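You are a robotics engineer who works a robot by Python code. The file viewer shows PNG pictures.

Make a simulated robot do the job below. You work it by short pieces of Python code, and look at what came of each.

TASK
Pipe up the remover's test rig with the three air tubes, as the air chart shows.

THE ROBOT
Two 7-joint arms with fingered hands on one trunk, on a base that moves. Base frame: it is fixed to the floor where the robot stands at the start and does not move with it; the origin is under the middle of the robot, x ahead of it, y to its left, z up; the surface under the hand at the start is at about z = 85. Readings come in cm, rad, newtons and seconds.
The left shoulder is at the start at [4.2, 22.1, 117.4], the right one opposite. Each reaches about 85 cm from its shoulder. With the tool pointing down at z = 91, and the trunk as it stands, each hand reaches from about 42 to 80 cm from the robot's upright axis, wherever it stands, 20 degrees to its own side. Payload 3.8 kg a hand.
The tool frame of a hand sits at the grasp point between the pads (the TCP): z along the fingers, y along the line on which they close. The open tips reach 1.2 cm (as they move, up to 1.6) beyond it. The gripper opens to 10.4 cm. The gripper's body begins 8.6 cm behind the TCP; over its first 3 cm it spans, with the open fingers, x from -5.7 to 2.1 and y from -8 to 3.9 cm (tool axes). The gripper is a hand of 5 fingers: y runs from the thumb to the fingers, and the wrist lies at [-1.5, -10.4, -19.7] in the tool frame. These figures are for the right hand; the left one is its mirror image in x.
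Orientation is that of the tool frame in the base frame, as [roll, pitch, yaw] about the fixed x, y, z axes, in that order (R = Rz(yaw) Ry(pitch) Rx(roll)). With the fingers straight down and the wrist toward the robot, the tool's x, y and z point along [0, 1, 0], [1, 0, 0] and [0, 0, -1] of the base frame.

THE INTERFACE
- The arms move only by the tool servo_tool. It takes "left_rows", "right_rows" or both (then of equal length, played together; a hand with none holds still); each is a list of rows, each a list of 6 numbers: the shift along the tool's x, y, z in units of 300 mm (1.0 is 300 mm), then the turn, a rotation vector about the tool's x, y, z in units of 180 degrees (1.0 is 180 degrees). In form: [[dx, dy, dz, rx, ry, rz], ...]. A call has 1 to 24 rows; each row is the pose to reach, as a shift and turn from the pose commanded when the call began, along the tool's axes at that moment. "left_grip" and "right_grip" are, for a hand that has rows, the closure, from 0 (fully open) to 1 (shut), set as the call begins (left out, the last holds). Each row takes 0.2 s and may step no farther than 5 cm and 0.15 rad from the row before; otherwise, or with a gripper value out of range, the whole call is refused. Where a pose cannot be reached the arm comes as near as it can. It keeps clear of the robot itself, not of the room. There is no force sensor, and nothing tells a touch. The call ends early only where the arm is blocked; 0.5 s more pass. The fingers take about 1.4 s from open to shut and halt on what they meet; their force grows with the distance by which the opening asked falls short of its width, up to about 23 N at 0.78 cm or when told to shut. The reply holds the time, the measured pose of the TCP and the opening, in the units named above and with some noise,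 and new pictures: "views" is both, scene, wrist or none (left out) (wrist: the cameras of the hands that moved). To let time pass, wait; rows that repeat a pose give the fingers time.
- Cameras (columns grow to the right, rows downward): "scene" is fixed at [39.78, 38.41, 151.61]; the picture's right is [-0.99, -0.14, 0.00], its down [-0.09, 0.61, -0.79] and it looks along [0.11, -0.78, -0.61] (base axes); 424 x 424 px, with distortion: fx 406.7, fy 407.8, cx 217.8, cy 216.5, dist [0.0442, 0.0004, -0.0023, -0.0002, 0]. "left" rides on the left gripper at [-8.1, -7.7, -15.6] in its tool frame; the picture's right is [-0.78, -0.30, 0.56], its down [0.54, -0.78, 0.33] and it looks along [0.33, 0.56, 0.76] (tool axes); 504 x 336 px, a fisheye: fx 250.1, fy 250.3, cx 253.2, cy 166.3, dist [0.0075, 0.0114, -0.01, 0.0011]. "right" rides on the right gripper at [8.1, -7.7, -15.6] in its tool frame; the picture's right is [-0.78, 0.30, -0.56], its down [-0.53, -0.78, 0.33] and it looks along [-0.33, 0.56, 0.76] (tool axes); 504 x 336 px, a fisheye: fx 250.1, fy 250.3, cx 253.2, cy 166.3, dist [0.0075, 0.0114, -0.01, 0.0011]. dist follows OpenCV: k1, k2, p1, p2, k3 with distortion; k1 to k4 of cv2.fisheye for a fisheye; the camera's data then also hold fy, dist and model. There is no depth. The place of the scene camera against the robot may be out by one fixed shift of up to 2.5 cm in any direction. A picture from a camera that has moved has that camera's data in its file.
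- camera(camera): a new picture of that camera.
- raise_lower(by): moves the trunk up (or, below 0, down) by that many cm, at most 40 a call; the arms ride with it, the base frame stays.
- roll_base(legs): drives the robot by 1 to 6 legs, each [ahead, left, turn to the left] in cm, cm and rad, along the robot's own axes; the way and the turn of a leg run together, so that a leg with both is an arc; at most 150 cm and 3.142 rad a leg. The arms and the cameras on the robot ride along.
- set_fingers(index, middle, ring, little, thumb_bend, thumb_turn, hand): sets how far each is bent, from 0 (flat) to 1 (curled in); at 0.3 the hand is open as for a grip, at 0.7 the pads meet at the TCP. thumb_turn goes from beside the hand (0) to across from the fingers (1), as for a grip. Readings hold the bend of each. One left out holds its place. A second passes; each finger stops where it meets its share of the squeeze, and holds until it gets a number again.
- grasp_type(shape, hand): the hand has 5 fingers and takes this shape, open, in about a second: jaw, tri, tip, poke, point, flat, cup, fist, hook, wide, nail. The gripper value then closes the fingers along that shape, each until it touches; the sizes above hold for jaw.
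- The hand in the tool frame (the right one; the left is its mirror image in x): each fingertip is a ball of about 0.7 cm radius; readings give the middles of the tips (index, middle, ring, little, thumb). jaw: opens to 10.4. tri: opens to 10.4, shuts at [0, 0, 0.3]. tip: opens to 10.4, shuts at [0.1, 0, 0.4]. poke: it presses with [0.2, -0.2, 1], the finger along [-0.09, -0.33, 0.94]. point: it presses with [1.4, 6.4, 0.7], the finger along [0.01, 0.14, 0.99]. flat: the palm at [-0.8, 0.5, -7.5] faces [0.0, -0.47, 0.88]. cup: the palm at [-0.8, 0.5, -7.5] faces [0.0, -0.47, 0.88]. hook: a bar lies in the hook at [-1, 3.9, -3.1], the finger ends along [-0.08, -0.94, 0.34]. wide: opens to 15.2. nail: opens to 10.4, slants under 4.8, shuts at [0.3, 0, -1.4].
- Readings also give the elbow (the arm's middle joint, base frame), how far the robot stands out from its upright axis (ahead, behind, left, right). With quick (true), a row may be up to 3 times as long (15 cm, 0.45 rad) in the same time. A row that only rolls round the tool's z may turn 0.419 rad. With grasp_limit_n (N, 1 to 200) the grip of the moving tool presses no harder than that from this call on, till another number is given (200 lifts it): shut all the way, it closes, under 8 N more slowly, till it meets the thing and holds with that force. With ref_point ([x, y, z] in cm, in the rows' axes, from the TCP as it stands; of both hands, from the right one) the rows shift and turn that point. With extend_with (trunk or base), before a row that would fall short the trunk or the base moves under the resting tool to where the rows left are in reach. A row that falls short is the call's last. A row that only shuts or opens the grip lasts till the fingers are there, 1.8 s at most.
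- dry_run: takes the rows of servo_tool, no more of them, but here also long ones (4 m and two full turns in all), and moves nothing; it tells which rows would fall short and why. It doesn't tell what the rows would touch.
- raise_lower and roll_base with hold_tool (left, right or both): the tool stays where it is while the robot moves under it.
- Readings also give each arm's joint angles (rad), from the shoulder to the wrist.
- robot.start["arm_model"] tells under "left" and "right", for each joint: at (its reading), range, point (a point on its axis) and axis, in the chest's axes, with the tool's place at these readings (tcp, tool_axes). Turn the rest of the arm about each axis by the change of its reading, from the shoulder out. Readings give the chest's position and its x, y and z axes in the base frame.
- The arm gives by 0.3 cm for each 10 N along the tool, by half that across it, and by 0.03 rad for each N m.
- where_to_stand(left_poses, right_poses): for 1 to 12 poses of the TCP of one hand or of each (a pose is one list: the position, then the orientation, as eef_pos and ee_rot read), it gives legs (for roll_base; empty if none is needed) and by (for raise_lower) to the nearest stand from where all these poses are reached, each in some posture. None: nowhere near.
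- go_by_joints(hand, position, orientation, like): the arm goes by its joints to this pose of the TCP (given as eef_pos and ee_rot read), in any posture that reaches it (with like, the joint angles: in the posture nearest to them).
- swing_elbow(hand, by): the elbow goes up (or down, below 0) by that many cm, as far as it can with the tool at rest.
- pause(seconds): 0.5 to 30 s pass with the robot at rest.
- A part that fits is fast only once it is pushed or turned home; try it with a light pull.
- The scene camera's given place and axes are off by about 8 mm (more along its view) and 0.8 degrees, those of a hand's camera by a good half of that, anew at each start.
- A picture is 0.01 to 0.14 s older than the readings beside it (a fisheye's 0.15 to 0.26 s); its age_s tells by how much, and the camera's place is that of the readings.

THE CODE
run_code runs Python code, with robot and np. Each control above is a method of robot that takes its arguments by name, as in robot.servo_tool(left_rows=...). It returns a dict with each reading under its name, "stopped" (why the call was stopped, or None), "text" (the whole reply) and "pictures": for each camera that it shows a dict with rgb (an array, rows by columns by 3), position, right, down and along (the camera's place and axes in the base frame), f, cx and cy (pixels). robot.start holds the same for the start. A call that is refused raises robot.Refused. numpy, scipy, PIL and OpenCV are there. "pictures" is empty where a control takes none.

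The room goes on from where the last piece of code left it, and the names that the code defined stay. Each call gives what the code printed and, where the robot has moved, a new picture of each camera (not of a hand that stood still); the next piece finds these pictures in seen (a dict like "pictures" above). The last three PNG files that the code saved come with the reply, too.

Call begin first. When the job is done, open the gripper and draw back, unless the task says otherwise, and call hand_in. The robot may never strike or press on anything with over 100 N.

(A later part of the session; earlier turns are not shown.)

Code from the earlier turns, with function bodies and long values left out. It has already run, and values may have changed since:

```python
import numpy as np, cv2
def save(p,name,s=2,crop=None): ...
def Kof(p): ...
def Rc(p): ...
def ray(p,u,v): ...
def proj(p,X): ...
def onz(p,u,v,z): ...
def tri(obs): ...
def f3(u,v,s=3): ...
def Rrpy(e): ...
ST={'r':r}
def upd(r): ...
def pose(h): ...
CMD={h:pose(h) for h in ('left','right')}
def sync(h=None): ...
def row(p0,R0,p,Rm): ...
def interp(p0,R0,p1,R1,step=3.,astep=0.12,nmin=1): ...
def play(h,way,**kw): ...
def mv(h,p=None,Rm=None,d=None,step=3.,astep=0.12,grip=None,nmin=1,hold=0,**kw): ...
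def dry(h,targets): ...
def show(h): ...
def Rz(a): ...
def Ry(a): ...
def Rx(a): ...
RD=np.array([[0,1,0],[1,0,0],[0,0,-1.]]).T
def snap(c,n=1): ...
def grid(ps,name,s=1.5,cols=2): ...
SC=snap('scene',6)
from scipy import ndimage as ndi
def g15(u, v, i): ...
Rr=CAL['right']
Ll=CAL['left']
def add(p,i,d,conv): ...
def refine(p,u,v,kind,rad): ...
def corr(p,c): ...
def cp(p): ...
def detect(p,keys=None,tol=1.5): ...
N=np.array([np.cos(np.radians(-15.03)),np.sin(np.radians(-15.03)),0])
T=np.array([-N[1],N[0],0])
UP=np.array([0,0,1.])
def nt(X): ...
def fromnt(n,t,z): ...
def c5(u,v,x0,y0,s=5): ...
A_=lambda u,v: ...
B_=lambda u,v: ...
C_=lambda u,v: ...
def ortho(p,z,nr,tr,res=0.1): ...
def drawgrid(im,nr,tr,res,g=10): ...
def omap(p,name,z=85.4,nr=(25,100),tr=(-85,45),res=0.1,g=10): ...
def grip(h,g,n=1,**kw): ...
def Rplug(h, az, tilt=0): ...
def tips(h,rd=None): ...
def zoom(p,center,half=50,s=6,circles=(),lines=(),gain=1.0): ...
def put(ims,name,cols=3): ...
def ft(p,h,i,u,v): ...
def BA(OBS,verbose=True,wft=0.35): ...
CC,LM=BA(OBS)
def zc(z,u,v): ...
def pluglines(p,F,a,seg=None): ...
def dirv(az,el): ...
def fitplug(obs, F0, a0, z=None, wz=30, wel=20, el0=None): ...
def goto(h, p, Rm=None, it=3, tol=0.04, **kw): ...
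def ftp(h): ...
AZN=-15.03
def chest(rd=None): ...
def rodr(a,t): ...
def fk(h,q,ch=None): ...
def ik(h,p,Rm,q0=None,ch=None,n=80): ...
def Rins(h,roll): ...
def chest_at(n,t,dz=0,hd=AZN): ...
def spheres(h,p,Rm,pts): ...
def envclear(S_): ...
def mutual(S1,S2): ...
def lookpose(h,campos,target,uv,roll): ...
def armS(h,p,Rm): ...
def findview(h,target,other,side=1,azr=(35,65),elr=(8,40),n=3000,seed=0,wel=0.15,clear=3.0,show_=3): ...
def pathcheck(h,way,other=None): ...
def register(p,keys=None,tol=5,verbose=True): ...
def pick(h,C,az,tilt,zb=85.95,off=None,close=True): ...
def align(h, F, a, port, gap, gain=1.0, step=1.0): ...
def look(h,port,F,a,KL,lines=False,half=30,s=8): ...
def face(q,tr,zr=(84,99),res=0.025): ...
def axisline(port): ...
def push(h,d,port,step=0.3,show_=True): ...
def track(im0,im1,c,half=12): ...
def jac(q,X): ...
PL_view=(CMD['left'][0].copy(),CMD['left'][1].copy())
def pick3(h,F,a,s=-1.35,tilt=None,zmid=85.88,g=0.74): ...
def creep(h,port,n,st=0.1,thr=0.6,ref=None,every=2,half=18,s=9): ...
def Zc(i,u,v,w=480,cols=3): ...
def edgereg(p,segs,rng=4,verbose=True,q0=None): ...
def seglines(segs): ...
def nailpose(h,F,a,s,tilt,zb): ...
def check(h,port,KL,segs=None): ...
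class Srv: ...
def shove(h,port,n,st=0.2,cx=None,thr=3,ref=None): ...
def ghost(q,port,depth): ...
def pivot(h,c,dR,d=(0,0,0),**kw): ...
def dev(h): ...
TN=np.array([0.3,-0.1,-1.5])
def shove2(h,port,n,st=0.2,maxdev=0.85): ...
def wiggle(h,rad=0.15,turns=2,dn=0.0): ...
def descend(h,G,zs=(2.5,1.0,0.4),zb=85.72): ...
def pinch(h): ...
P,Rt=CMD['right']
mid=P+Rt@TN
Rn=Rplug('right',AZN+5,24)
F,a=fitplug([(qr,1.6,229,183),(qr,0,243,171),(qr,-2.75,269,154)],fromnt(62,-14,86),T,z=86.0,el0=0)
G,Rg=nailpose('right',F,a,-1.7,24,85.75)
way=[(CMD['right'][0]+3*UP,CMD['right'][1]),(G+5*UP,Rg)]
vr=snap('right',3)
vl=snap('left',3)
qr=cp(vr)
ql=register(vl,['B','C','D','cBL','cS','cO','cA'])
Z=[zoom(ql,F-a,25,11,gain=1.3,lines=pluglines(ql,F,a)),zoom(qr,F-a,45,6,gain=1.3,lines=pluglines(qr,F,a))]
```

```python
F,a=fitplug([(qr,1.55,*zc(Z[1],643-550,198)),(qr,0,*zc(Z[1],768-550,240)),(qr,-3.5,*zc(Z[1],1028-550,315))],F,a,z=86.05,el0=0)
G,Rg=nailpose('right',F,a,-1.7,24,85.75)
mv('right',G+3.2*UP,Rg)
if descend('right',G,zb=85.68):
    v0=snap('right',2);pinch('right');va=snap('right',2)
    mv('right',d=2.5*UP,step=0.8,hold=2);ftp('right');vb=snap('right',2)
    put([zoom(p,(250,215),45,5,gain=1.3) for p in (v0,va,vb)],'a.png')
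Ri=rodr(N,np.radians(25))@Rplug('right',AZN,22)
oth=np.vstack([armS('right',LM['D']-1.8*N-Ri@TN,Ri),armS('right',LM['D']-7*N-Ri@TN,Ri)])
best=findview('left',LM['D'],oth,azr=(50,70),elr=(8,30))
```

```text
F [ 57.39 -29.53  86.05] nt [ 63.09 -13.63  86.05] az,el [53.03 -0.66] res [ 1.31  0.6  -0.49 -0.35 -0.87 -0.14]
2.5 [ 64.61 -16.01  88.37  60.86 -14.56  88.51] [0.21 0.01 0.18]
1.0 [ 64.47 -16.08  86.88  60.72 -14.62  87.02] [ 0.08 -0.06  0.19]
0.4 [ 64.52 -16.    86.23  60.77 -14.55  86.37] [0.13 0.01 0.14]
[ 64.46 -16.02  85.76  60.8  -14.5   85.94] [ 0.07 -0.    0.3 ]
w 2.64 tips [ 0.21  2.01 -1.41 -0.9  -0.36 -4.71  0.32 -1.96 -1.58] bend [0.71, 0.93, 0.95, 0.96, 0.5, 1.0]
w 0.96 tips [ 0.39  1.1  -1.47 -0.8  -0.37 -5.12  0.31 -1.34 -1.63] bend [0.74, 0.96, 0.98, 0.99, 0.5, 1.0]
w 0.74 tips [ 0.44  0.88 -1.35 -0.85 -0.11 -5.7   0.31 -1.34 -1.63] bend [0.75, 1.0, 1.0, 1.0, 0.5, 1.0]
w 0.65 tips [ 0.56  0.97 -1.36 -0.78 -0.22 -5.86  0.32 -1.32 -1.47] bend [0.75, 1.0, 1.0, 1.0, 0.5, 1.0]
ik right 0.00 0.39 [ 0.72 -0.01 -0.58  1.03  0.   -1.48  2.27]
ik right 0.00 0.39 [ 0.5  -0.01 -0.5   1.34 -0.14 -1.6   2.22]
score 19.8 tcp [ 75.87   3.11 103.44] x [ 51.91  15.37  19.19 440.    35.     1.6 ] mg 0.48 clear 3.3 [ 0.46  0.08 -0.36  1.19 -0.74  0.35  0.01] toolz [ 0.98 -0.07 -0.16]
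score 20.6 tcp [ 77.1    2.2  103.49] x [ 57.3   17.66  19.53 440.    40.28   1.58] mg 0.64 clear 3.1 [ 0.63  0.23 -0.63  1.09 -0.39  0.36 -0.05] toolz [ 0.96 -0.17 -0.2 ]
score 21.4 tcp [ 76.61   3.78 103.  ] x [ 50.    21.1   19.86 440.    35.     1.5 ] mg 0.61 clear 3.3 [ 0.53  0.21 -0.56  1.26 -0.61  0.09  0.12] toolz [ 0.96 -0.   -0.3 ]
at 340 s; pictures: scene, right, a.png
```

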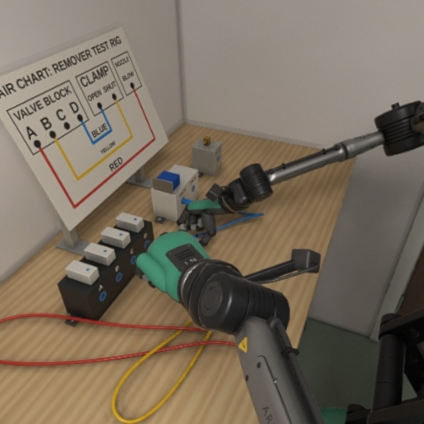

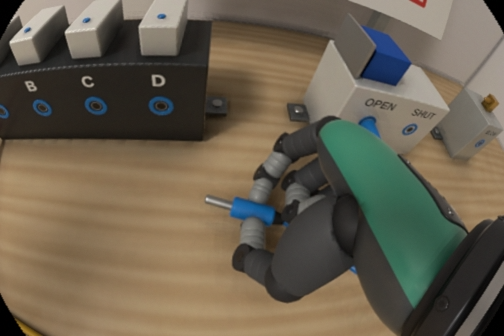

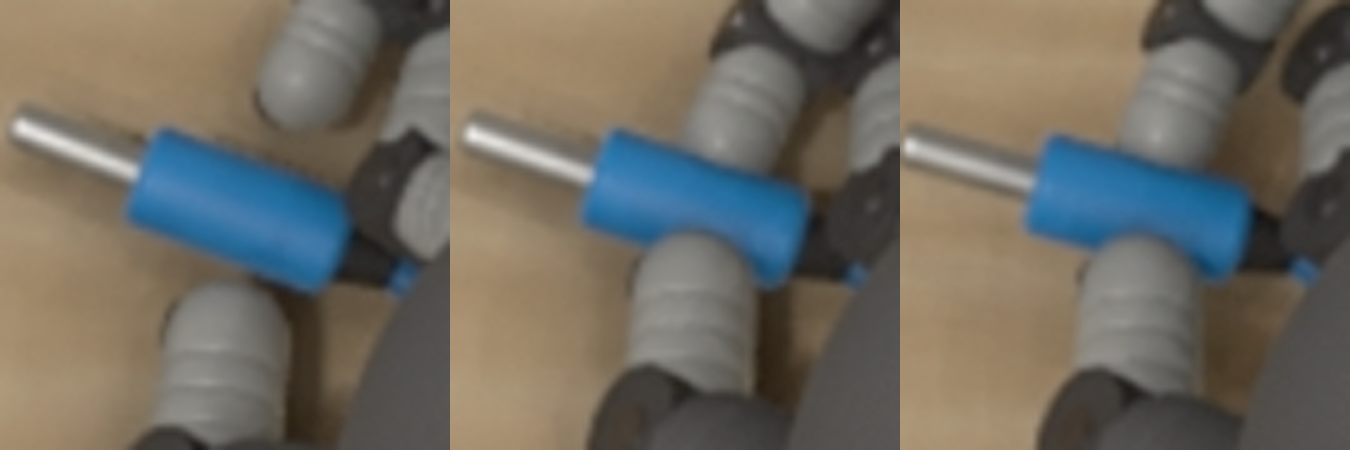

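```python
PV=PL_view[0]+19.5*T+1.5*N
way=[(PV-8*N+5*UP+3*T,PL_view[1]),(PV,PL_view[1])]
pathcheck('left',way,oth)
for p,Rm in way: r=mv('left',p,Rm,step=2.5,astep=0.11)
show('left')
way=[(LM['D']-7*N-Ri@TN,Ri)];pathcheck('right',way)
mv('right',*way[0],step=1.2,astep=0.08,hold=2);show('right');ftp('right')
KD=['A','B','C','D','cBL','cS','cO','cA','cB']
vl=snap('left',3);vr=snap('right',3);ql=register(vl,KD);qr=register(vr,['B','C','D','vC','vD'])
Z=[zoom(ql,LM['D']-5.7*N,35,9,gain=1.4),zoom(qr,(243,207),40,8,gain=1.3)];put(Z,'a.png',2)
```

```text
path: ikerr 0.00 margin 0.13 env 2.6 mutual 6.5
left pos [ 69.68 -10.93 103.74] err [-0.25  0.08  0.03] rot err [ 0.05 -0.12 -0.31] w 2.04 q [0.473, 0.419, -0.531, 1.22, -0.424, 0.74, 0.112] elbow [31.69, 25.29, 106.55]
path: ikerr 0.00 margin 0.40 env -2.1 mutual 8.9
right pos [ 59.76 -23.66  88.39] err [0.32 0.1  0.17] rot err [ 0.04 -0.12 -0.06] w 0.62 q [0.668, 0.187, -0.822, 1.325, 0.195, -1.59, 2.461] elbow [21.59, -32.3, 108.14]
w 0.62 tips [ 0.32  0.9  -1.23 -0.74 -0.21 -5.75  0.12 -1.35 -1.49] bend [0.75, 1.0, 1.0, 1.0, 0.5, 1.0]
reg left {'A': (-0.1, -0.1), 'B': (0.3, 0.5), 'C': (-0.2, 0.1), 'D': (0.0, -0.3), 'cBL': (-0.0, 0.2), 'cS': (0.1, -0.1), 'cO': (-0.2, 0.0), 'cA': (-0.2, -0.1), 'cB': (0.3, 0.1)} shift nt [-0.06 -0.09  0.08] rot [-0.02 -0.14 -0.04]
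reg right {'B': (-0.0, -0.1), 'C': (0.2, -0.1), 'D': (0.0, 0.2), 'vC': (-0.2, -0.0)} shift nt [0.27 0.13 0.06] rot [-0.05  0.26  0.22]
at 351 s; pictures: scene, right, left, a.png
```

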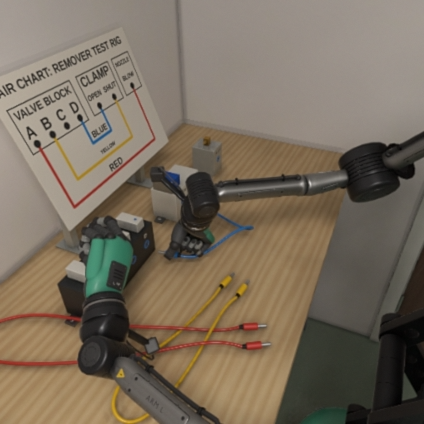

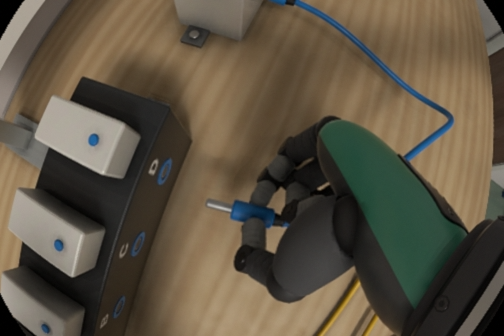

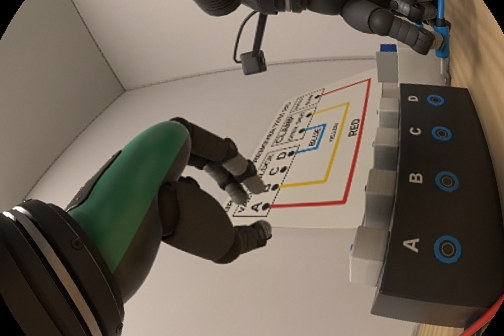

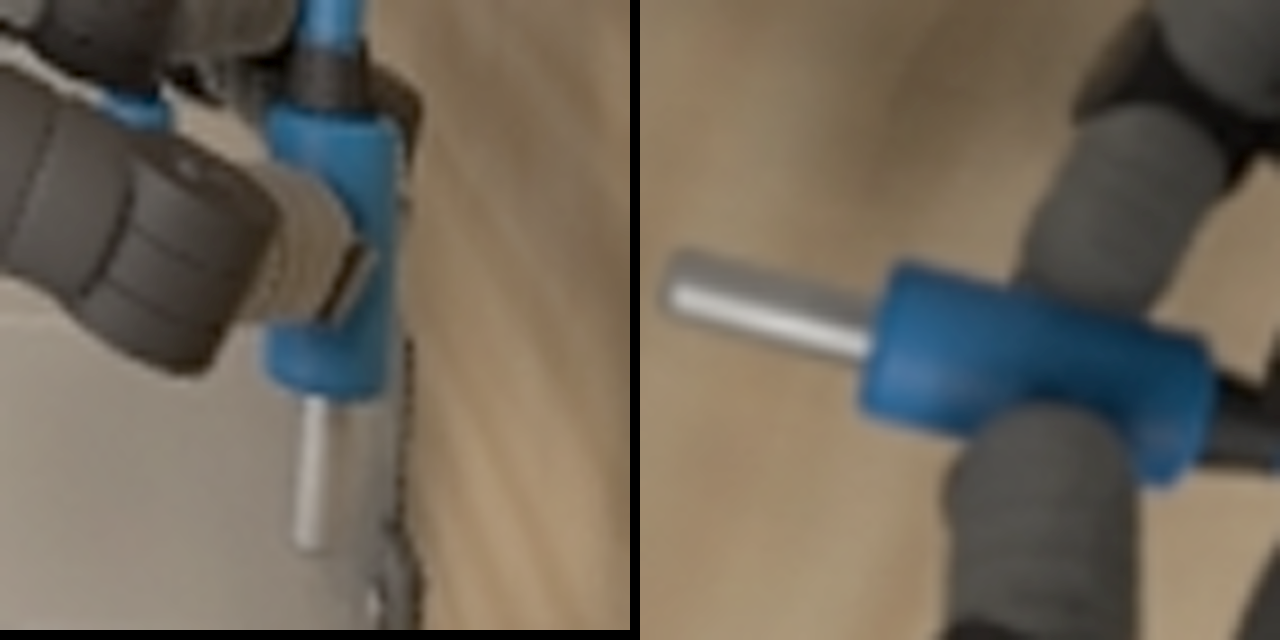

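```python
F,a=fitplug([(ql,1.5,*zc(Z[0],317,527)),(ql,0,*zc(Z[0],325,376)),(ql,-2.75,*zc(Z[0],333,118)),(ql,-3.5,*zc(Z[0],335,42)),(qr,1.5,*zc(Z[1],692-640,285)),(qr,0,*zc(Z[1],880-640,332)),(qr,-2.75,*zc(Z[1],1190-640,414))],LM['D']-5*N,N)
P,Rt=pose('right');print('in tool',(F-P)@Rt,a@Rt)
F,a=align('right',F,a,LM['D'],1.0);ftp('right')
def check(h,port,KL,KH,gap=1.0):
    o='left' if h=='right' else 'right'
    vo=snap(o,3);vh=snap(h,3);qo=register(vo,KL);qh=register(vh,KH)
    ax=[np.array([port-N*s for s in np.linspace(0,7,8)])]
    Z=[zoom(qo,port-2.4*N,32,10,lines=ax+ghost(qo,port,-gap)[:4],gain=1.4),zoom(qh,port-2.4*N,45,7,lines=ax+ghost(qh,port,-gap)[:4],gain=1.3)];put(Z,'a.png');return qo,qh,Z
ql,qr,Z=check('right',LM['D'],KD,['B','C','D','vB','vC','vD'])
```

```text
F [ 60.9 -24.1  89.6] nt [65.07 -7.48 89.6 ] az,el [-8.75  2.21] res [-0.14 -0.59  0.07  0.81  0.12 -0.14 -0.12 -0.03  0.72  0.04 -0.81  0.09  0.13 -0.11]
in tool [ 1.56 -0.39 -0.61] [ 0.92 -0.12  0.38]
tip off (n,t,z) [-3.42  0.79  0.05] dir [6.26 2.21]
expected tip off [-1.2  -0.18 -0.07]
w 0.49 tips [ 0.57  0.92 -1.3  -0.74 -0.21 -5.75  0.06 -1.43 -1.45] bend [0.75, 1.0, 1.0, 1.0, 0.5, 1.0]
reg left {'A': (-0.2, -0.2), 'B': (0.1, 0.4), 'C': (0.1, 0.0), 'D': (0.0, -0.2), 'cBL': (-0.1, 0.2), 'cS': (0.1, -0.1), 'cO': (-0.2, -0.0), 'cA': (-0.2, -0.0), 'cB': (0.5, 0.1)} shift nt [-0.08 -0.11  0.06] rot [-0.02 -0.15  0.01]
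reg right {'D': (4.3, -0.0), 'vC': (0.0, -0.0), 'vD': (-0.1, 0.0)} shift nt [0.18 0.08 0.05] rot [ 0.1   0.05 -0.08]
at 355 s; pictures: scene, right, a.png
```

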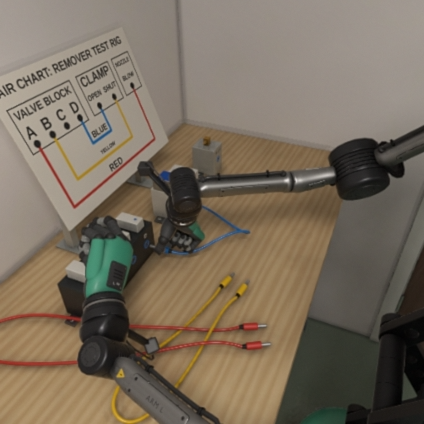

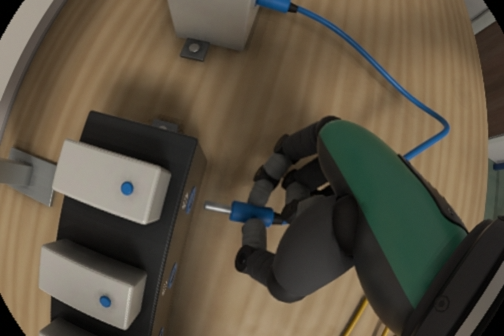

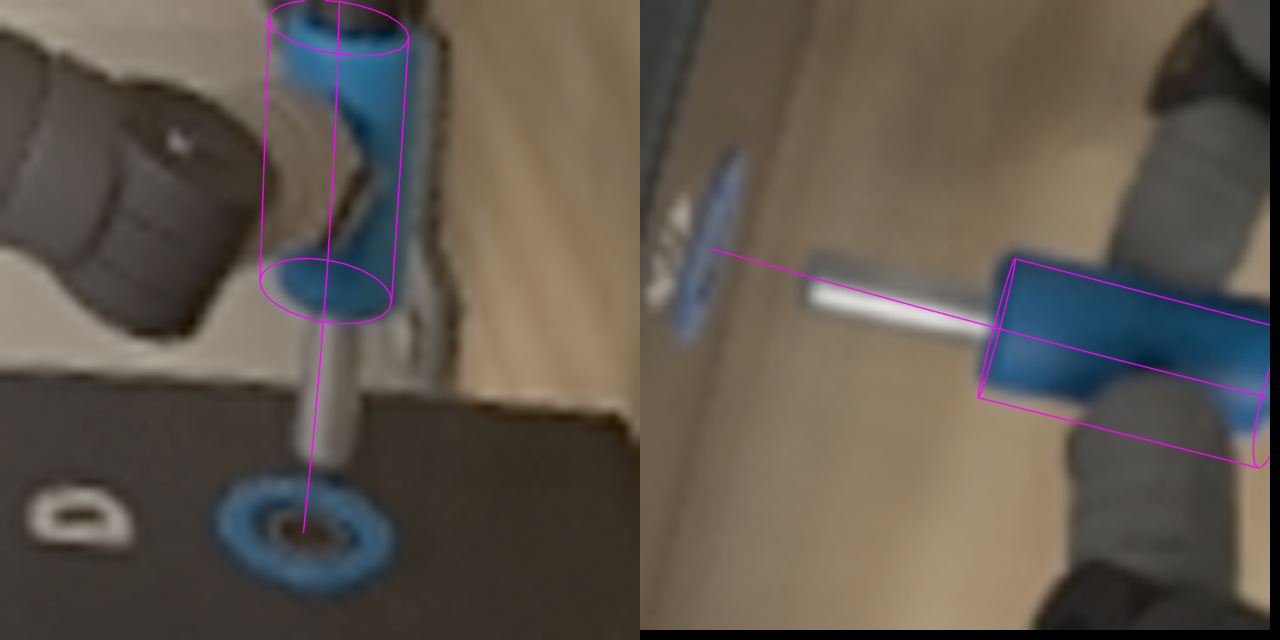

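```python
F,a=fitplug([(ql,1.5,*zc(Z[0],325,443)),(ql,0,*zc(Z[0],337,288)),(qr,1.5,*zc(Z[1],835-640,285)),(qr,0,*zc(Z[1],993-640,320)),(qr,-2.0,*zc(Z[1],1200-640,362))],F,a)
F,a=align('right',F,a,LM['D'],0.3);ftp('right')
ql,qr,Z=check('right',LM['D'],['A','B','C','cBL','cS','cO','cA'],['vB','vC','vD'],0.3)
```

```text
F [ 63.12 -25.36  89.51] nt [67.54 -8.13 89.51] az,el [-11.64  -1.2 ] res [ 0.2  -1.23 -0.27  0.55  0.23  0.31 -0.24 -0.   -0.43 -0.16]
tip off (n,t,z) [-0.94  0.05 -0.14] dir [ 3.39 -1.2 ]
expected tip off [-0.32  0.14  0.16]
w 0.49 tips [ 0.57  0.92 -1.3  -0.74 -0.21 -5.75  0.06 -1.43 -1.45] bend [0.75, 1.0, 1.0, 1.0, 0.5, 1.0]
reg left {'A': (-0.2, -0.2), 'B': (0.3, 0.3), 'C': (-0.0, -0.1), 'cBL': (0.0, 0.1), 'cS': (0.1, -0.1), 'cO': (-0.2, 0.0), 'cA': (-0.0, 0.1)} shift nt [-0.06 -0.09  0.04] rot [-0.04 -0.2   0.06]
few marks 1
at 356 s; pictures: scene, right, a.png
```

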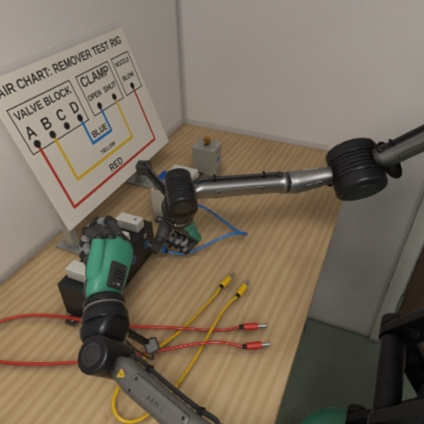

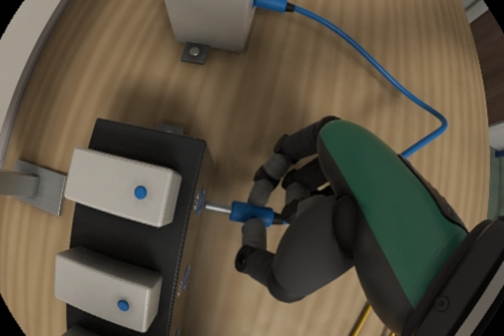

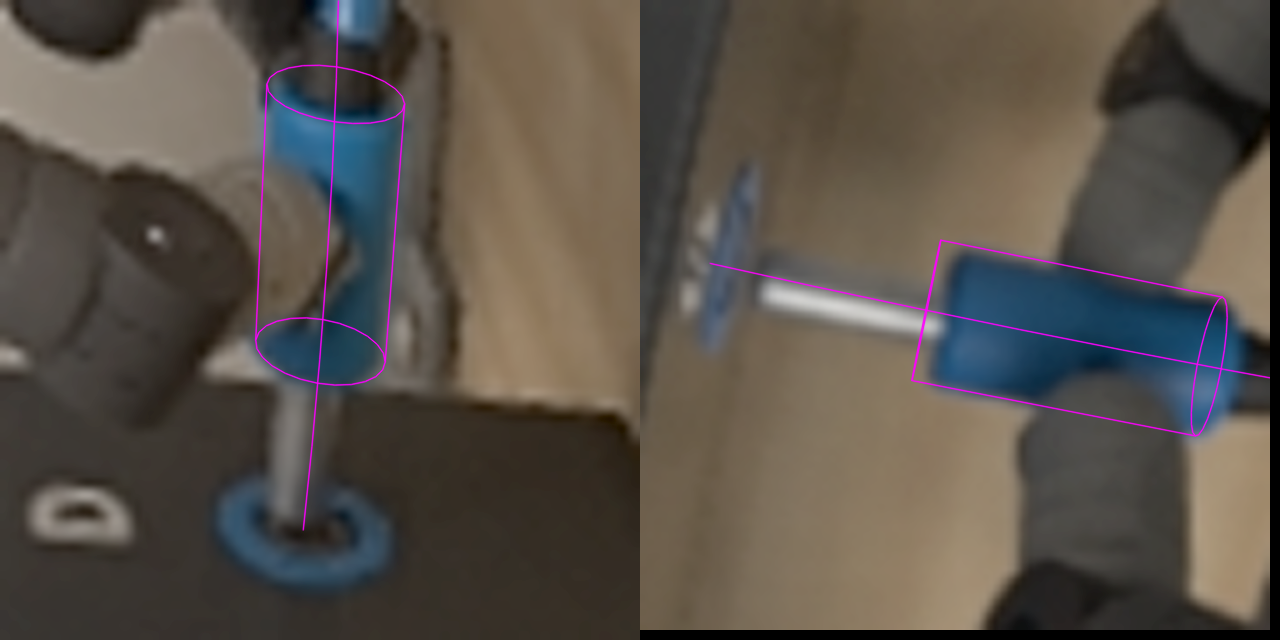

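```python
mv('right',d=-0.12*T-0.08*UP+0.05*N,hold=1)
shove2('right',LM['D'],4,maxdev=0.25)
```

```text
0.20 err [0.12 0.06 0.18] w 0.49 [ 0.57  0.92 -1.3   0.06 -1.43 -1.45]
0.40 err [0.18 0.   0.14] w 0.49 [ 0.57  0.92 -1.3   0.06 -1.43 -1.45]
0.60 err [0.21 0.08 0.15] w 0.49 [ 0.57  0.92 -1.3   0.06 -1.43 -1.45]
0.80 err [0.2  0.02 0.18] w 0.5 [ 0.57  0.92 -1.3   0.22 -1.41 -1.36]
at 359 s; pictures: scene, right, a.png
```

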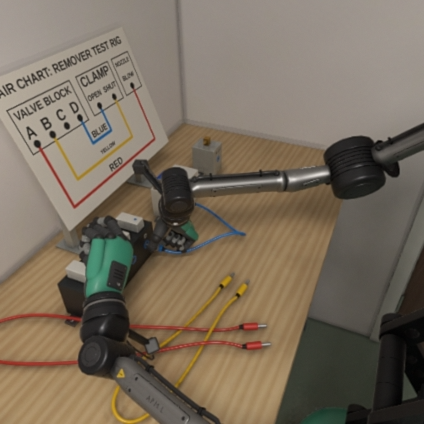

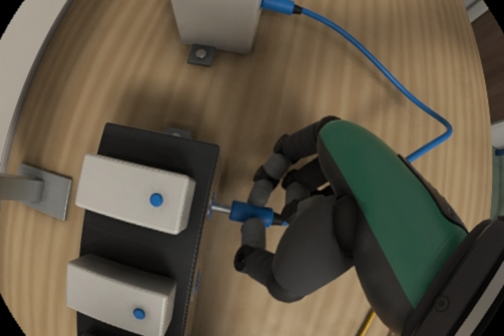

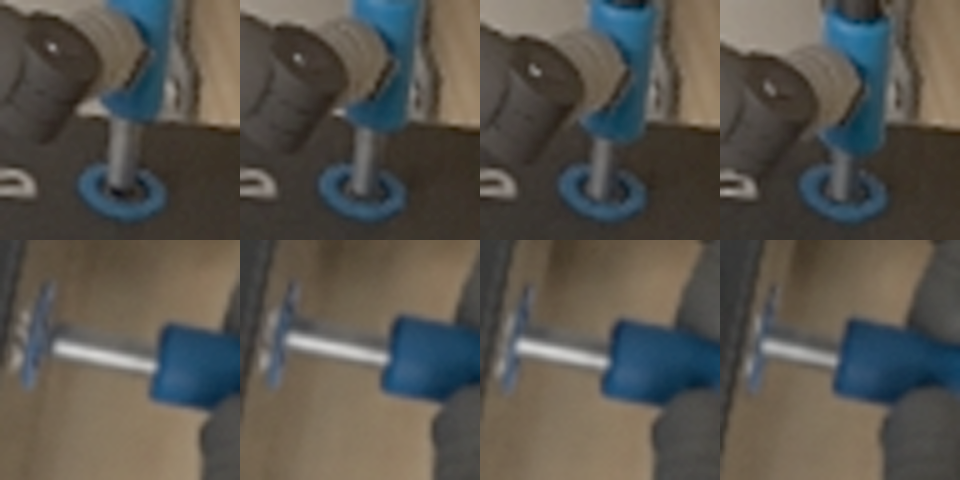

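```python
def home(h,port,dns,rad=0.1,maxdev=0.7):
    o='left' if h=='right' else 'right';ims=[]
    for dn in dns:
        wiggle(h,rad,1,dn);r=ST['r'];e=nt(pose(h)[0]-CMD[h][0])
        print(dn,'err',e,'w',r[h+'_grip_width'],np.array(r[h+'_fingertips'])[[0,4]].ravel())
        ims.append(np.vstack([zoom(snap(o,1),port-1.5*N,24,6,gain=1.5)[0],zoom(snap(h,1),port-1.5*N,36,4,gain=1.3)[0]]))
        if -e[0]>maxdev: break
    put(ims[-6:],'a.png',6)
home('right',LM['D'],[0.4,0.4,0.4,0.3,0.3],maxdev=0.45)
```

```text
0.4 err [-0.06  0.24  0.23] w 0.5 [ 0.46  0.8  -1.29  0.13 -1.27 -1.52]
0.4 err [0.   0.27 0.34] w 0.51 [ 0.46  0.8  -1.29  0.13 -1.27 -1.52]
0.4 err [-0.31  0.18  0.16] w 0.51 [ 0.46  0.8  -1.29  0.13 -1.27 -1.52]
0.3 err [-0.33  0.14  0.24] w 0.51 [ 0.46  0.8  -1.29 -0.06 -1.23 -1.54]
0.3 err [-0.42  0.13  0.2 ] w 0.53 [ 0.46  0.8  -1.29 -0.12 -1.34 -1.51]
at 370 s; pictures: scene, right, a.png
```

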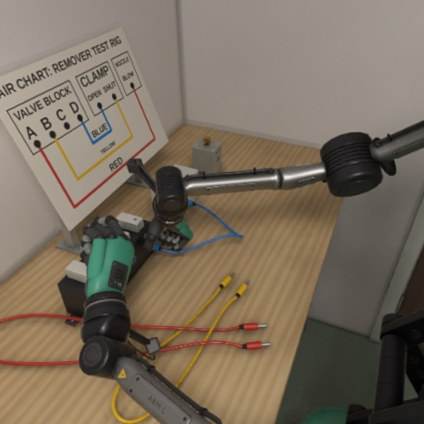

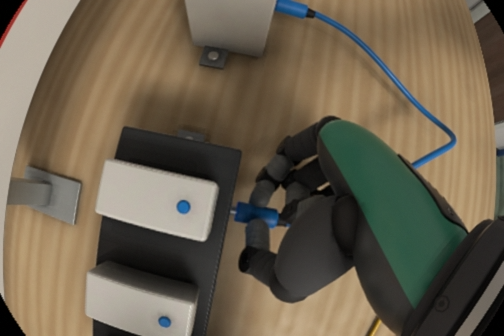

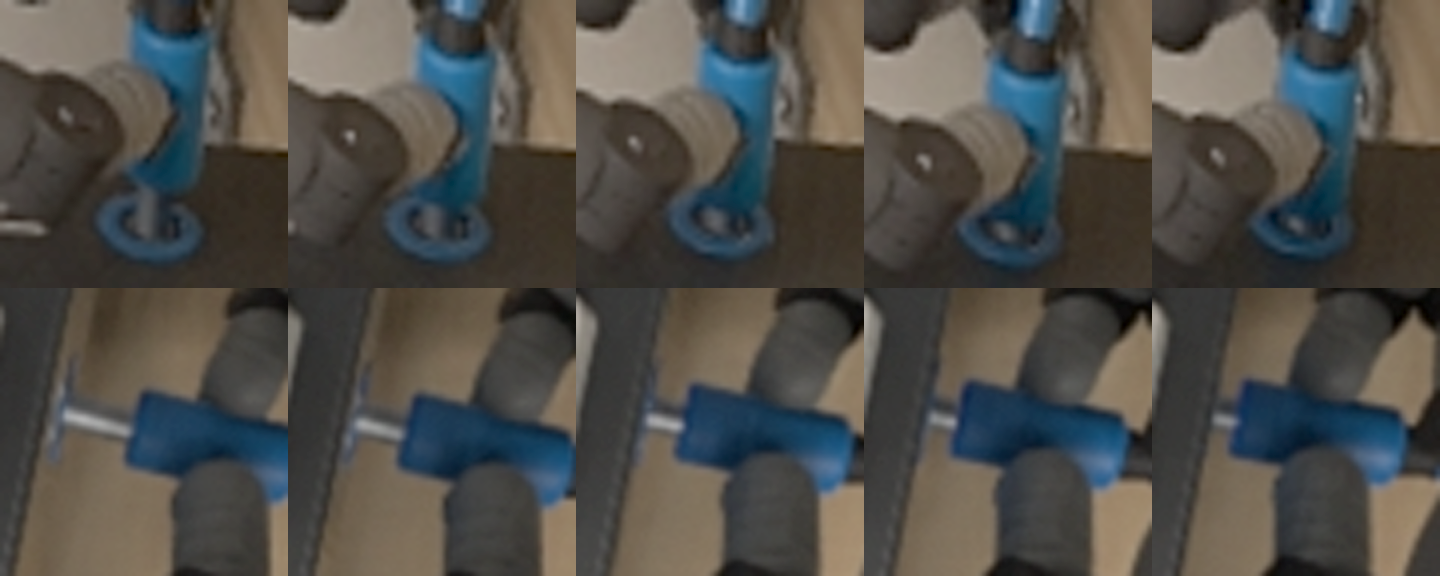

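```python
mv('right',d=0.05*T+0.05*UP)
home('right',LM['D'],[0.1,0.1,0.15],rad=0.16,maxdev=0.6)
```

```text
0.1 err [-0.22  0.1   0.3 ] w 0.53 [ 0.46  0.8  -1.29  0.05 -1.32 -1.45]
0.1 err [-0.36  0.09  0.27] w 0.53 [ 0.46  0.8  -1.29  0.05 -1.32 -1.45]
0.15 err [-0.47  0.01  0.25] w 0.54 [ 0.46  0.8  -1.29  0.05 -1.32 -1.45]
at 376 s; pictures: scene, right, a.png
```

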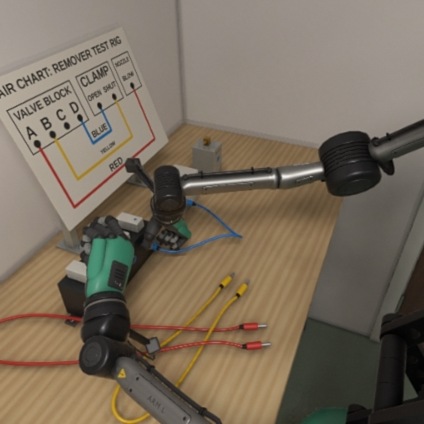

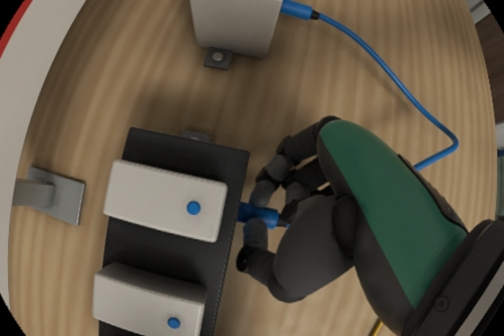

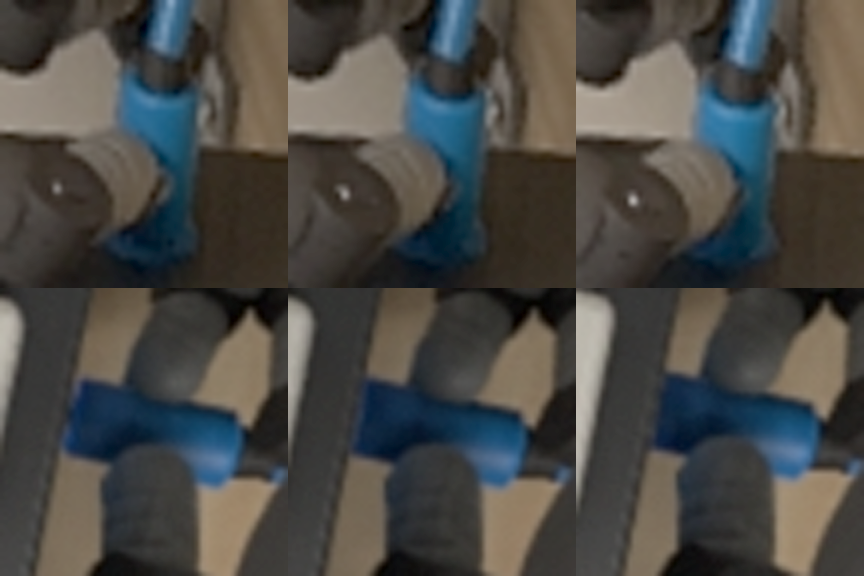

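```python
def pulltest(h,port,back):
    o='left' if h=='right' else 'right';ims=[]
    def pic(): ims.append(np.vstack([zoom(snap(o,2),port-1.5*N,24,7,gain=1.7)[0],zoom(snap(h,2),port-1.5*N,42,4,gain=1.3)[0]]))
    pic();mv(h,d=-back*N,step=0.3,hold=1);dev(h)
    mv(h,d=-0.3*N,step=0.3,hold=1);wiggle(h,0.08,1);dev(h);ftp(h);pic()
    mv(h,d=0.6*N,step=0.3,hold=1);dev(h);mv(h,d=-0.3*N,hold=1)
    grip(h,0.76,2);pic();put(ims,'a.png',3)
pulltest('right',LM['D'],0.75)
mv('right',d=-1.5*N+5*(rodr(N,np.radians(25))@UP),step=1.2)
mv('right',fromnt(56,-16,102),Rplug('right',AZN+10,15),step=2,hold=2)
vl=snap('left',3);ql=register(vl,['A','B','C','cBL','cS','cO','cA'])
put([zoom(ql,LM['D']-2*N,25,10,lines=ghost(ql,LM['D'],1.8),gain=1.6)],'b.png')
```

```text
dev pos [0.2  0.09 0.18] rot(n,t,z) deg [-0.19 -0.19  0.04]
dev pos [0.37 0.1  0.15] rot(n,t,z) deg [-0.2  -0.07  0.13]
w 0.43 tips [ 0.4   0.8  -1.32 -0.74 -0.21 -5.75  0.27 -1.41 -1.33] bend [0.75, 1.0, 1.0, 1.0, 0.5, 1.0]
dev pos [-0.15  0.09  0.17] rot(n,t,z) deg [-0.09  0.08  0.1 ]
reg left {'A': (-0.2, -0.2), 'B': (0.1, 0.2), 'C': (0.3, -0.1), 'cBL': (-0.1, 0.2), 'cS': (0.1, -0.2), 'cO': (-0.1, -0.0), 'cA': (-0.1, 0.1)} shift nt [ 0.01 -0.18  0.12] rot [-0.1  -0.24  0.16]
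at 387 s; pictures: scene, right, a.png, b.png
```

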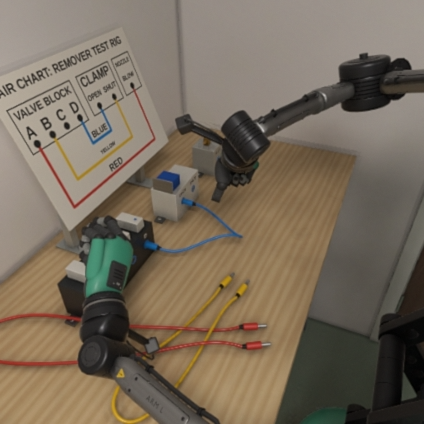

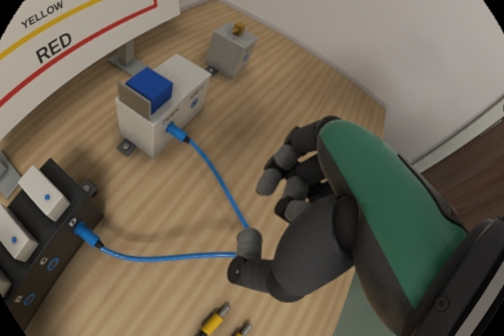

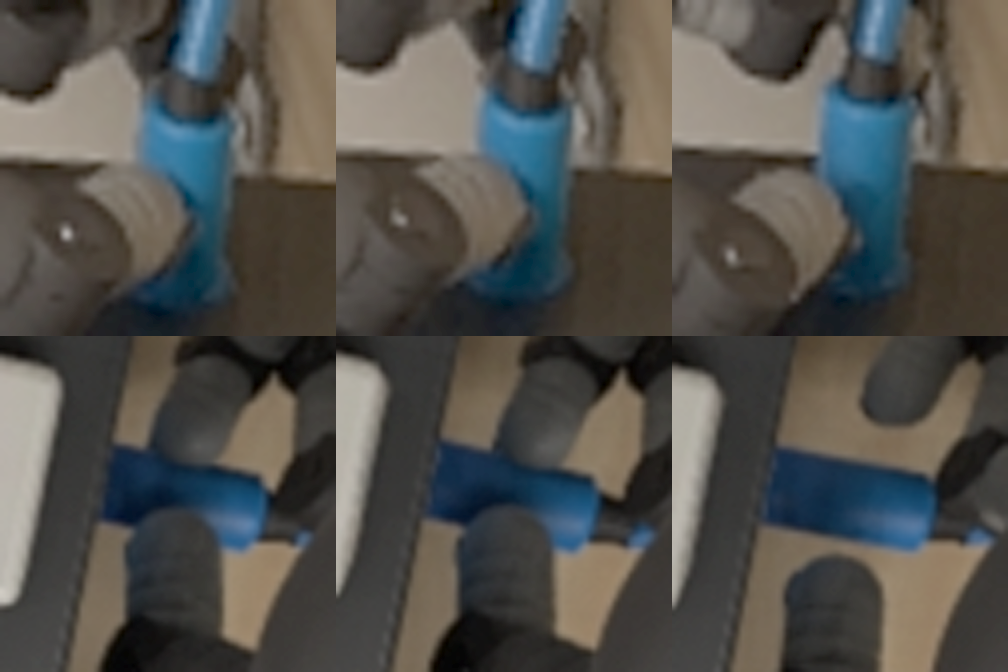

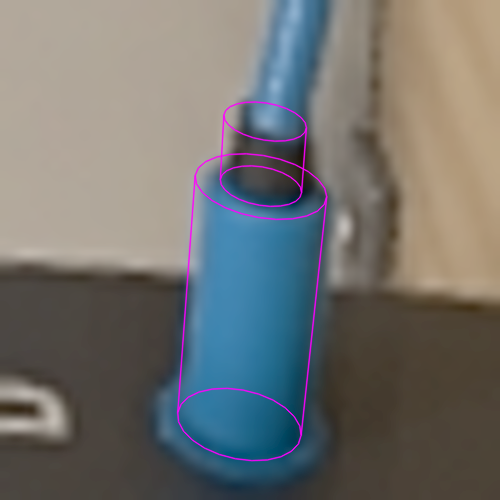

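```python
way=[(fromnt(60,10,108),PL_view[1]),(fromnt(53,24,102),Rz(-75)@Ry(-10)@RD),(fromnt(54,25,96),Rz(-105)@RD)]
pathcheck('left',way);print(dry('left',way))
for p,Rm in way[:2]: r=mv('left',p,Rm,step=2.5,astep=0.11)
upd(robot.pause(seconds=0.5));show('left')
w1=snap('left',2)
mv('left',*way[2],step=2,hold=2);show('left');w2=snap('left',2)
grid([w1,w2],'a.png',1.7)
```

```text
path: ikerr 0.00 margin 0.47 env 3.3 mutual 12.9
every row is in reach
left fingertips at the last pose, as now bent (base frame): [[57.3, 8.7, 95.7], [59.0, 8.2, 95.7], [61.2, 10.2, 101.6], [62.3, 10.0, 102.2], [59.1, 11.9, 95.8]]
left pos [ 57.43   9.51 102.08] err [0.02 0.08 0.08] rot err [ 0.04 -0.17 -0.1 ] w 2.04 q [1.332, 1.381, -1.578, 1.887, -1.091, 0.681, 2.269] elbow [30.81, 43.7, 127.49]
left pos [58.66 10.26 95.96] err [ 0.02  0.12 -0.04] rot err [-0.26 -0.17 -0.3 ] w 2.04 q [1.292, 1.087, -1.569, 1.506, -1.033, 1.087, 1.754] elbow [37.07, 38.34, 125.13]
at 394 s; pictures: scene, left, a.png
```

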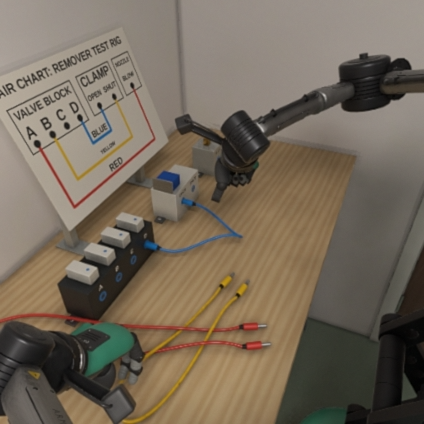

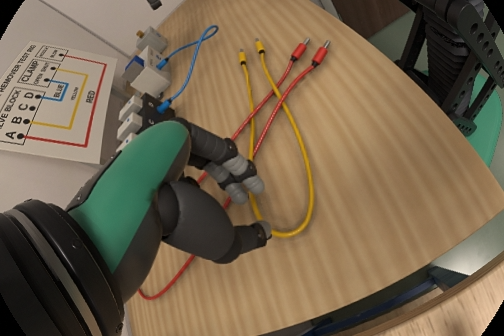

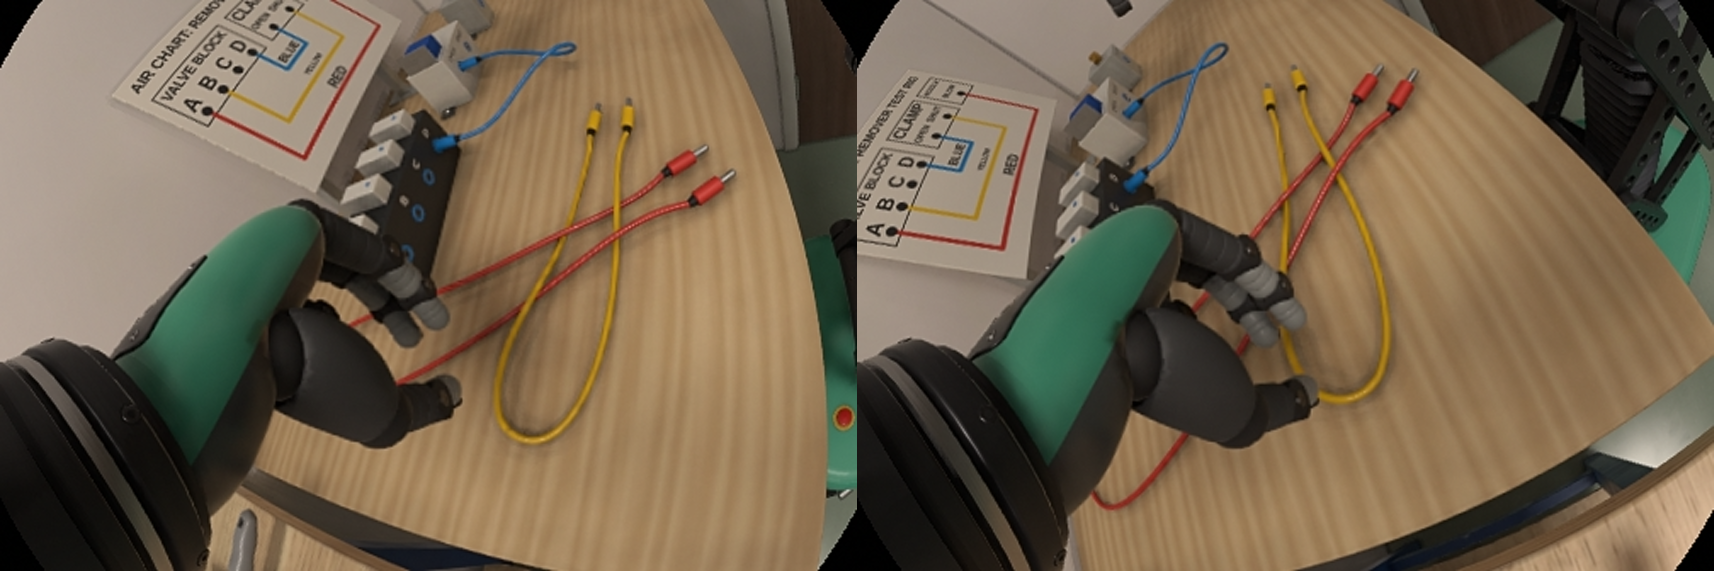

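```python
def score(p,col):
    im=p['rgb'].astype(np.float32)+1;R_,G_,B_=im[...,0],im[...,1],im[...,2]
    if col=='y': s=((R_+G_)/2-B_)/((R_+G_)/2+B_);return np.clip((s-0.36)/0.25,0,1)*(G_/R_>0.6)
    if col=='r': s=(R_-G_)/(R_+G_);return np.clip((s-0.18)/0.2,0,1)
    s=(B_-R_)/(B_+R_);return np.clip((s-0.05)/0.25,0,1)
def carve(ps,col,nr,tr,zr=(85,95),res=0.2):
    nn,tt,zz=np.meshgrid(np.arange(*nr,res),np.arange(*tr,res),np.arange(*zr,res),indexing='ij')
    X=(nn[...,None]*N+tt[...,None]*T+zz[...,None]*UP).reshape(-1,3);tot=1
    for p in ps:
        uv=proj(p if 'done' in p else cp(p),X);s=ndi.map_coordinates(cv2.GaussianBlur(score(p,col).astype(np.float32),(0,0),0.8),[uv[:,1],uv[:,0]],order=1)
        tot=tot*(s+0.02)
    return tot.reshape(nn.shape),nn,tt,zz
tot,nn,tt,zz=carve([w1,Rr[4],Ll[5],SC],'y',(48,62),(12,28),(85,90))
for n0 in [51,53,54,55,56,57,58]:
    i=int((n0-48)/0.2);s=tot[i];j,k=np.unravel_index(s.argmax(),s.shape);print(n0,tt[i,j,k].round(1),zz[i,j,k].round(1),s.max().round(3))
```

```text
51 19.8 85.2 0.178
53 24.0 85.4 0.1
54 24.8 85.8 0.137
55 25.2 86.2 0.058
56 25.2 86.4 0.069
57 24.4 87.0 0.183
58 17.2 86.6 0.184
at 394 s; pictures: none, as the robot has not moved
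```

```python
upd(robot.grasp_type(shape='nail',hand='left'));grip('left',0.72);ftp('left')
Rg=Rz(-110)@RD;TNL=np.array([-0.3,-0.1,-1.5]);C=fromnt(55.9,25.1,85.8);G=C-Rg@TNL
mv('left',G+4*UP,Rg,step=2,hold=1)
v0=snap('left',2)
if descend('left',G,zb=85.75):
    va=snap('left',2);grip('left',1.0,4,grasp_limit_n=5);ftp('left');vb=snap('left',2)
    mv('left',d=3*UP,step=0.8,hold=1);ftp('left');vc=snap('left',2)
    put([zoom(p,(255,205),60,3,gain=1.3) for p in (v0,va,vb,vc)],'a.png',4)
```

```text
w 2.75 tips [-0.17  1.94 -1.33  0.88 -0.45 -4.69 -0.16 -2.18 -1.52] bend [0.71, 0.93, 0.95, 0.96, 0.5, 1.0]
2.5 [55.96 22.76 88.21 56.31 27.09 88.36] [ 0.11 -0.06  0.03]
1.0 [55.83 22.82 86.66 56.18 27.15 86.81] [-0.02 -0.   -0.02]
0.4 [55.89 22.88 86.21 56.28 27.21 86.34] [0.05 0.06 0.12]
[55.72 22.92 85.64 56.26 27.17 85.81] [0.03 0.01 0.12]
w 2.87 tips [-0.32  2.1  -1.35  0.88 -0.45 -4.69 -0.16 -2.18 -1.52] bend [0.71, 0.93, 0.95, 0.96, 0.5, 1.0]
w 0.5 tips [-0.45  0.71 -1.44  0.88 -0.45 -4.69 -0.27 -1.17 -1.46] bend [0.75, 0.93, 0.95, 0.96, 0.5, 1.0]
w 0.09 tips [-0.33  0.65 -1.28  0.87 -0.34 -5.65 -0.28 -1.22 -1.48] bend [0.76, 0.99, 1.0, 1.0, 0.5, 1.0]
at 404 s; pictures: scene, left, a.png
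```

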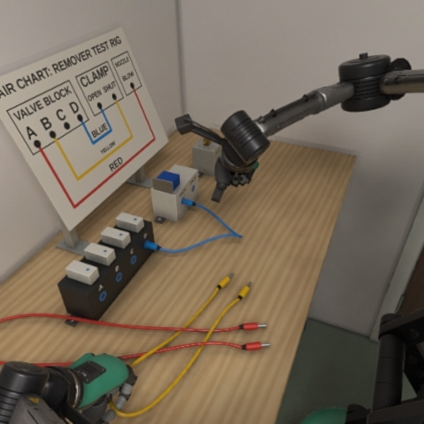

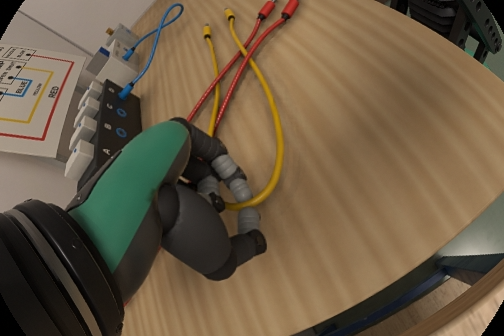

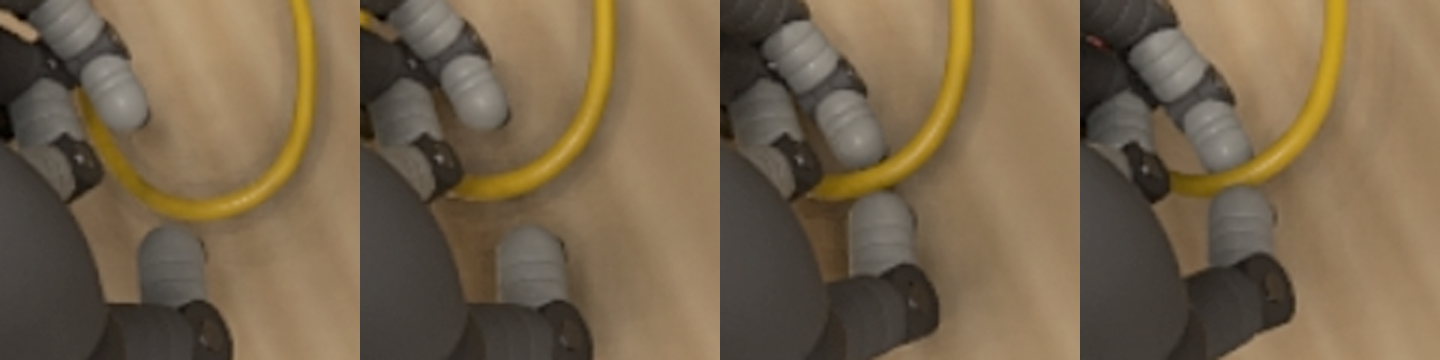

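```python
mv('left',d=6*UP+2*T,step=1.2);mv('left',d=7*UP+2*T,step=1.2,hold=1);ftp('left')
mv('right',fromnt(50,-14,108),Rz(25)@Ry(-20)@RD,step=2.5,hold=1)
vr=snap('right');save(vr,'a.png',2)
```

```text
w 0.09 tips [-0.33  0.65 -1.28  0.84 -0.36 -5.74 -0.28 -1.22 -1.48] bend [0.76, 1.0, 1.0, 1.0, 0.5, 1.0]
at 412 s; pictures: scene, right, left, a.png
```

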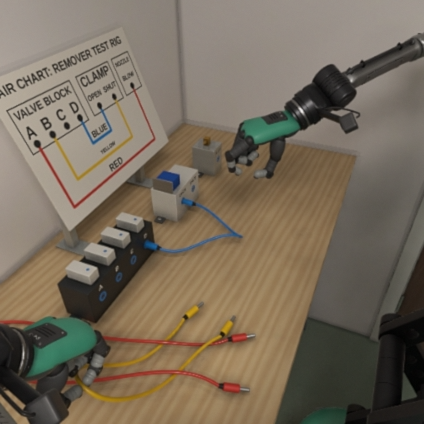

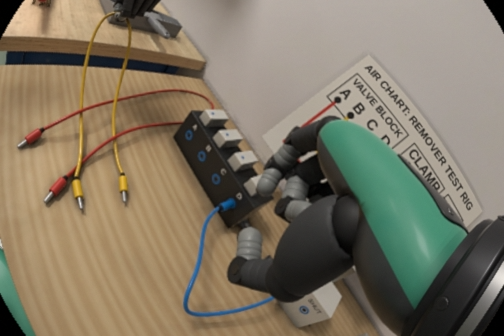

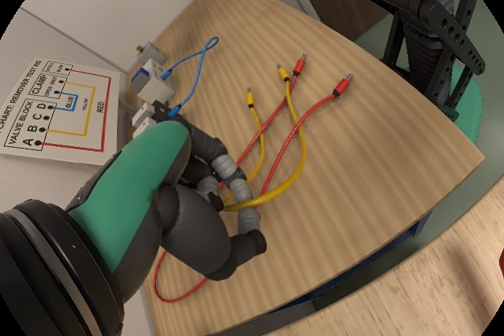

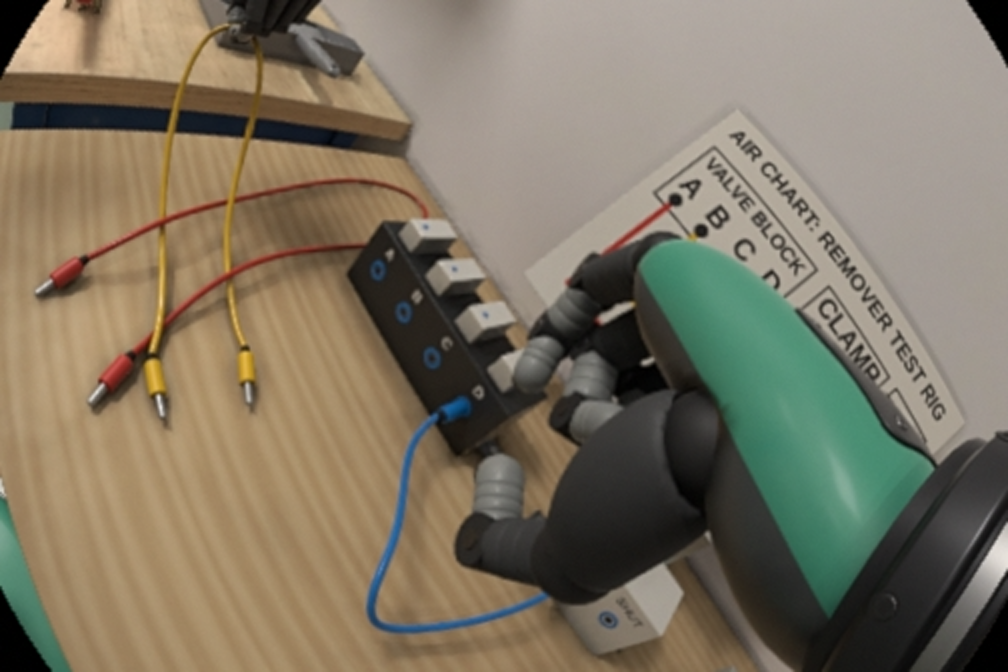

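```python
print(nt(pose('left')[0]))
way=[(CMD['left'][0]+13*UP-2*T,CMD['left'][1])];pathcheck('left',way)
mv('left',*way[0],step=1.0,hold=2);ftp('left');show('left')
vr=snap('right');save(vr,'a.png',3,(0,0,280,240))
```

```text
[ 56.08  28.92 100.23]
path: ikerr 0.00 margin 0.52 env 7.1 mutual 33.2
w 0.09 tips [-0.33  0.65 -1.28  0.84 -0.36 -5.74 -0.28 -1.22 -1.48] bend [0.76, 1.0, 1.0, 1.0, 0.5, 1.0]
left pos [ 61.25  11.47 113.28] err [-0.01 -0.01  0.11] rot err [ 0.11  0.02 -0.34] w 0.09 q [1.616, 1.065, -1.497, 1.419, -0.955, 1.485, 1.843] elbow [38.0, 37.48, 130.11]
at 416 s; pictures: scene, left, a.png
```

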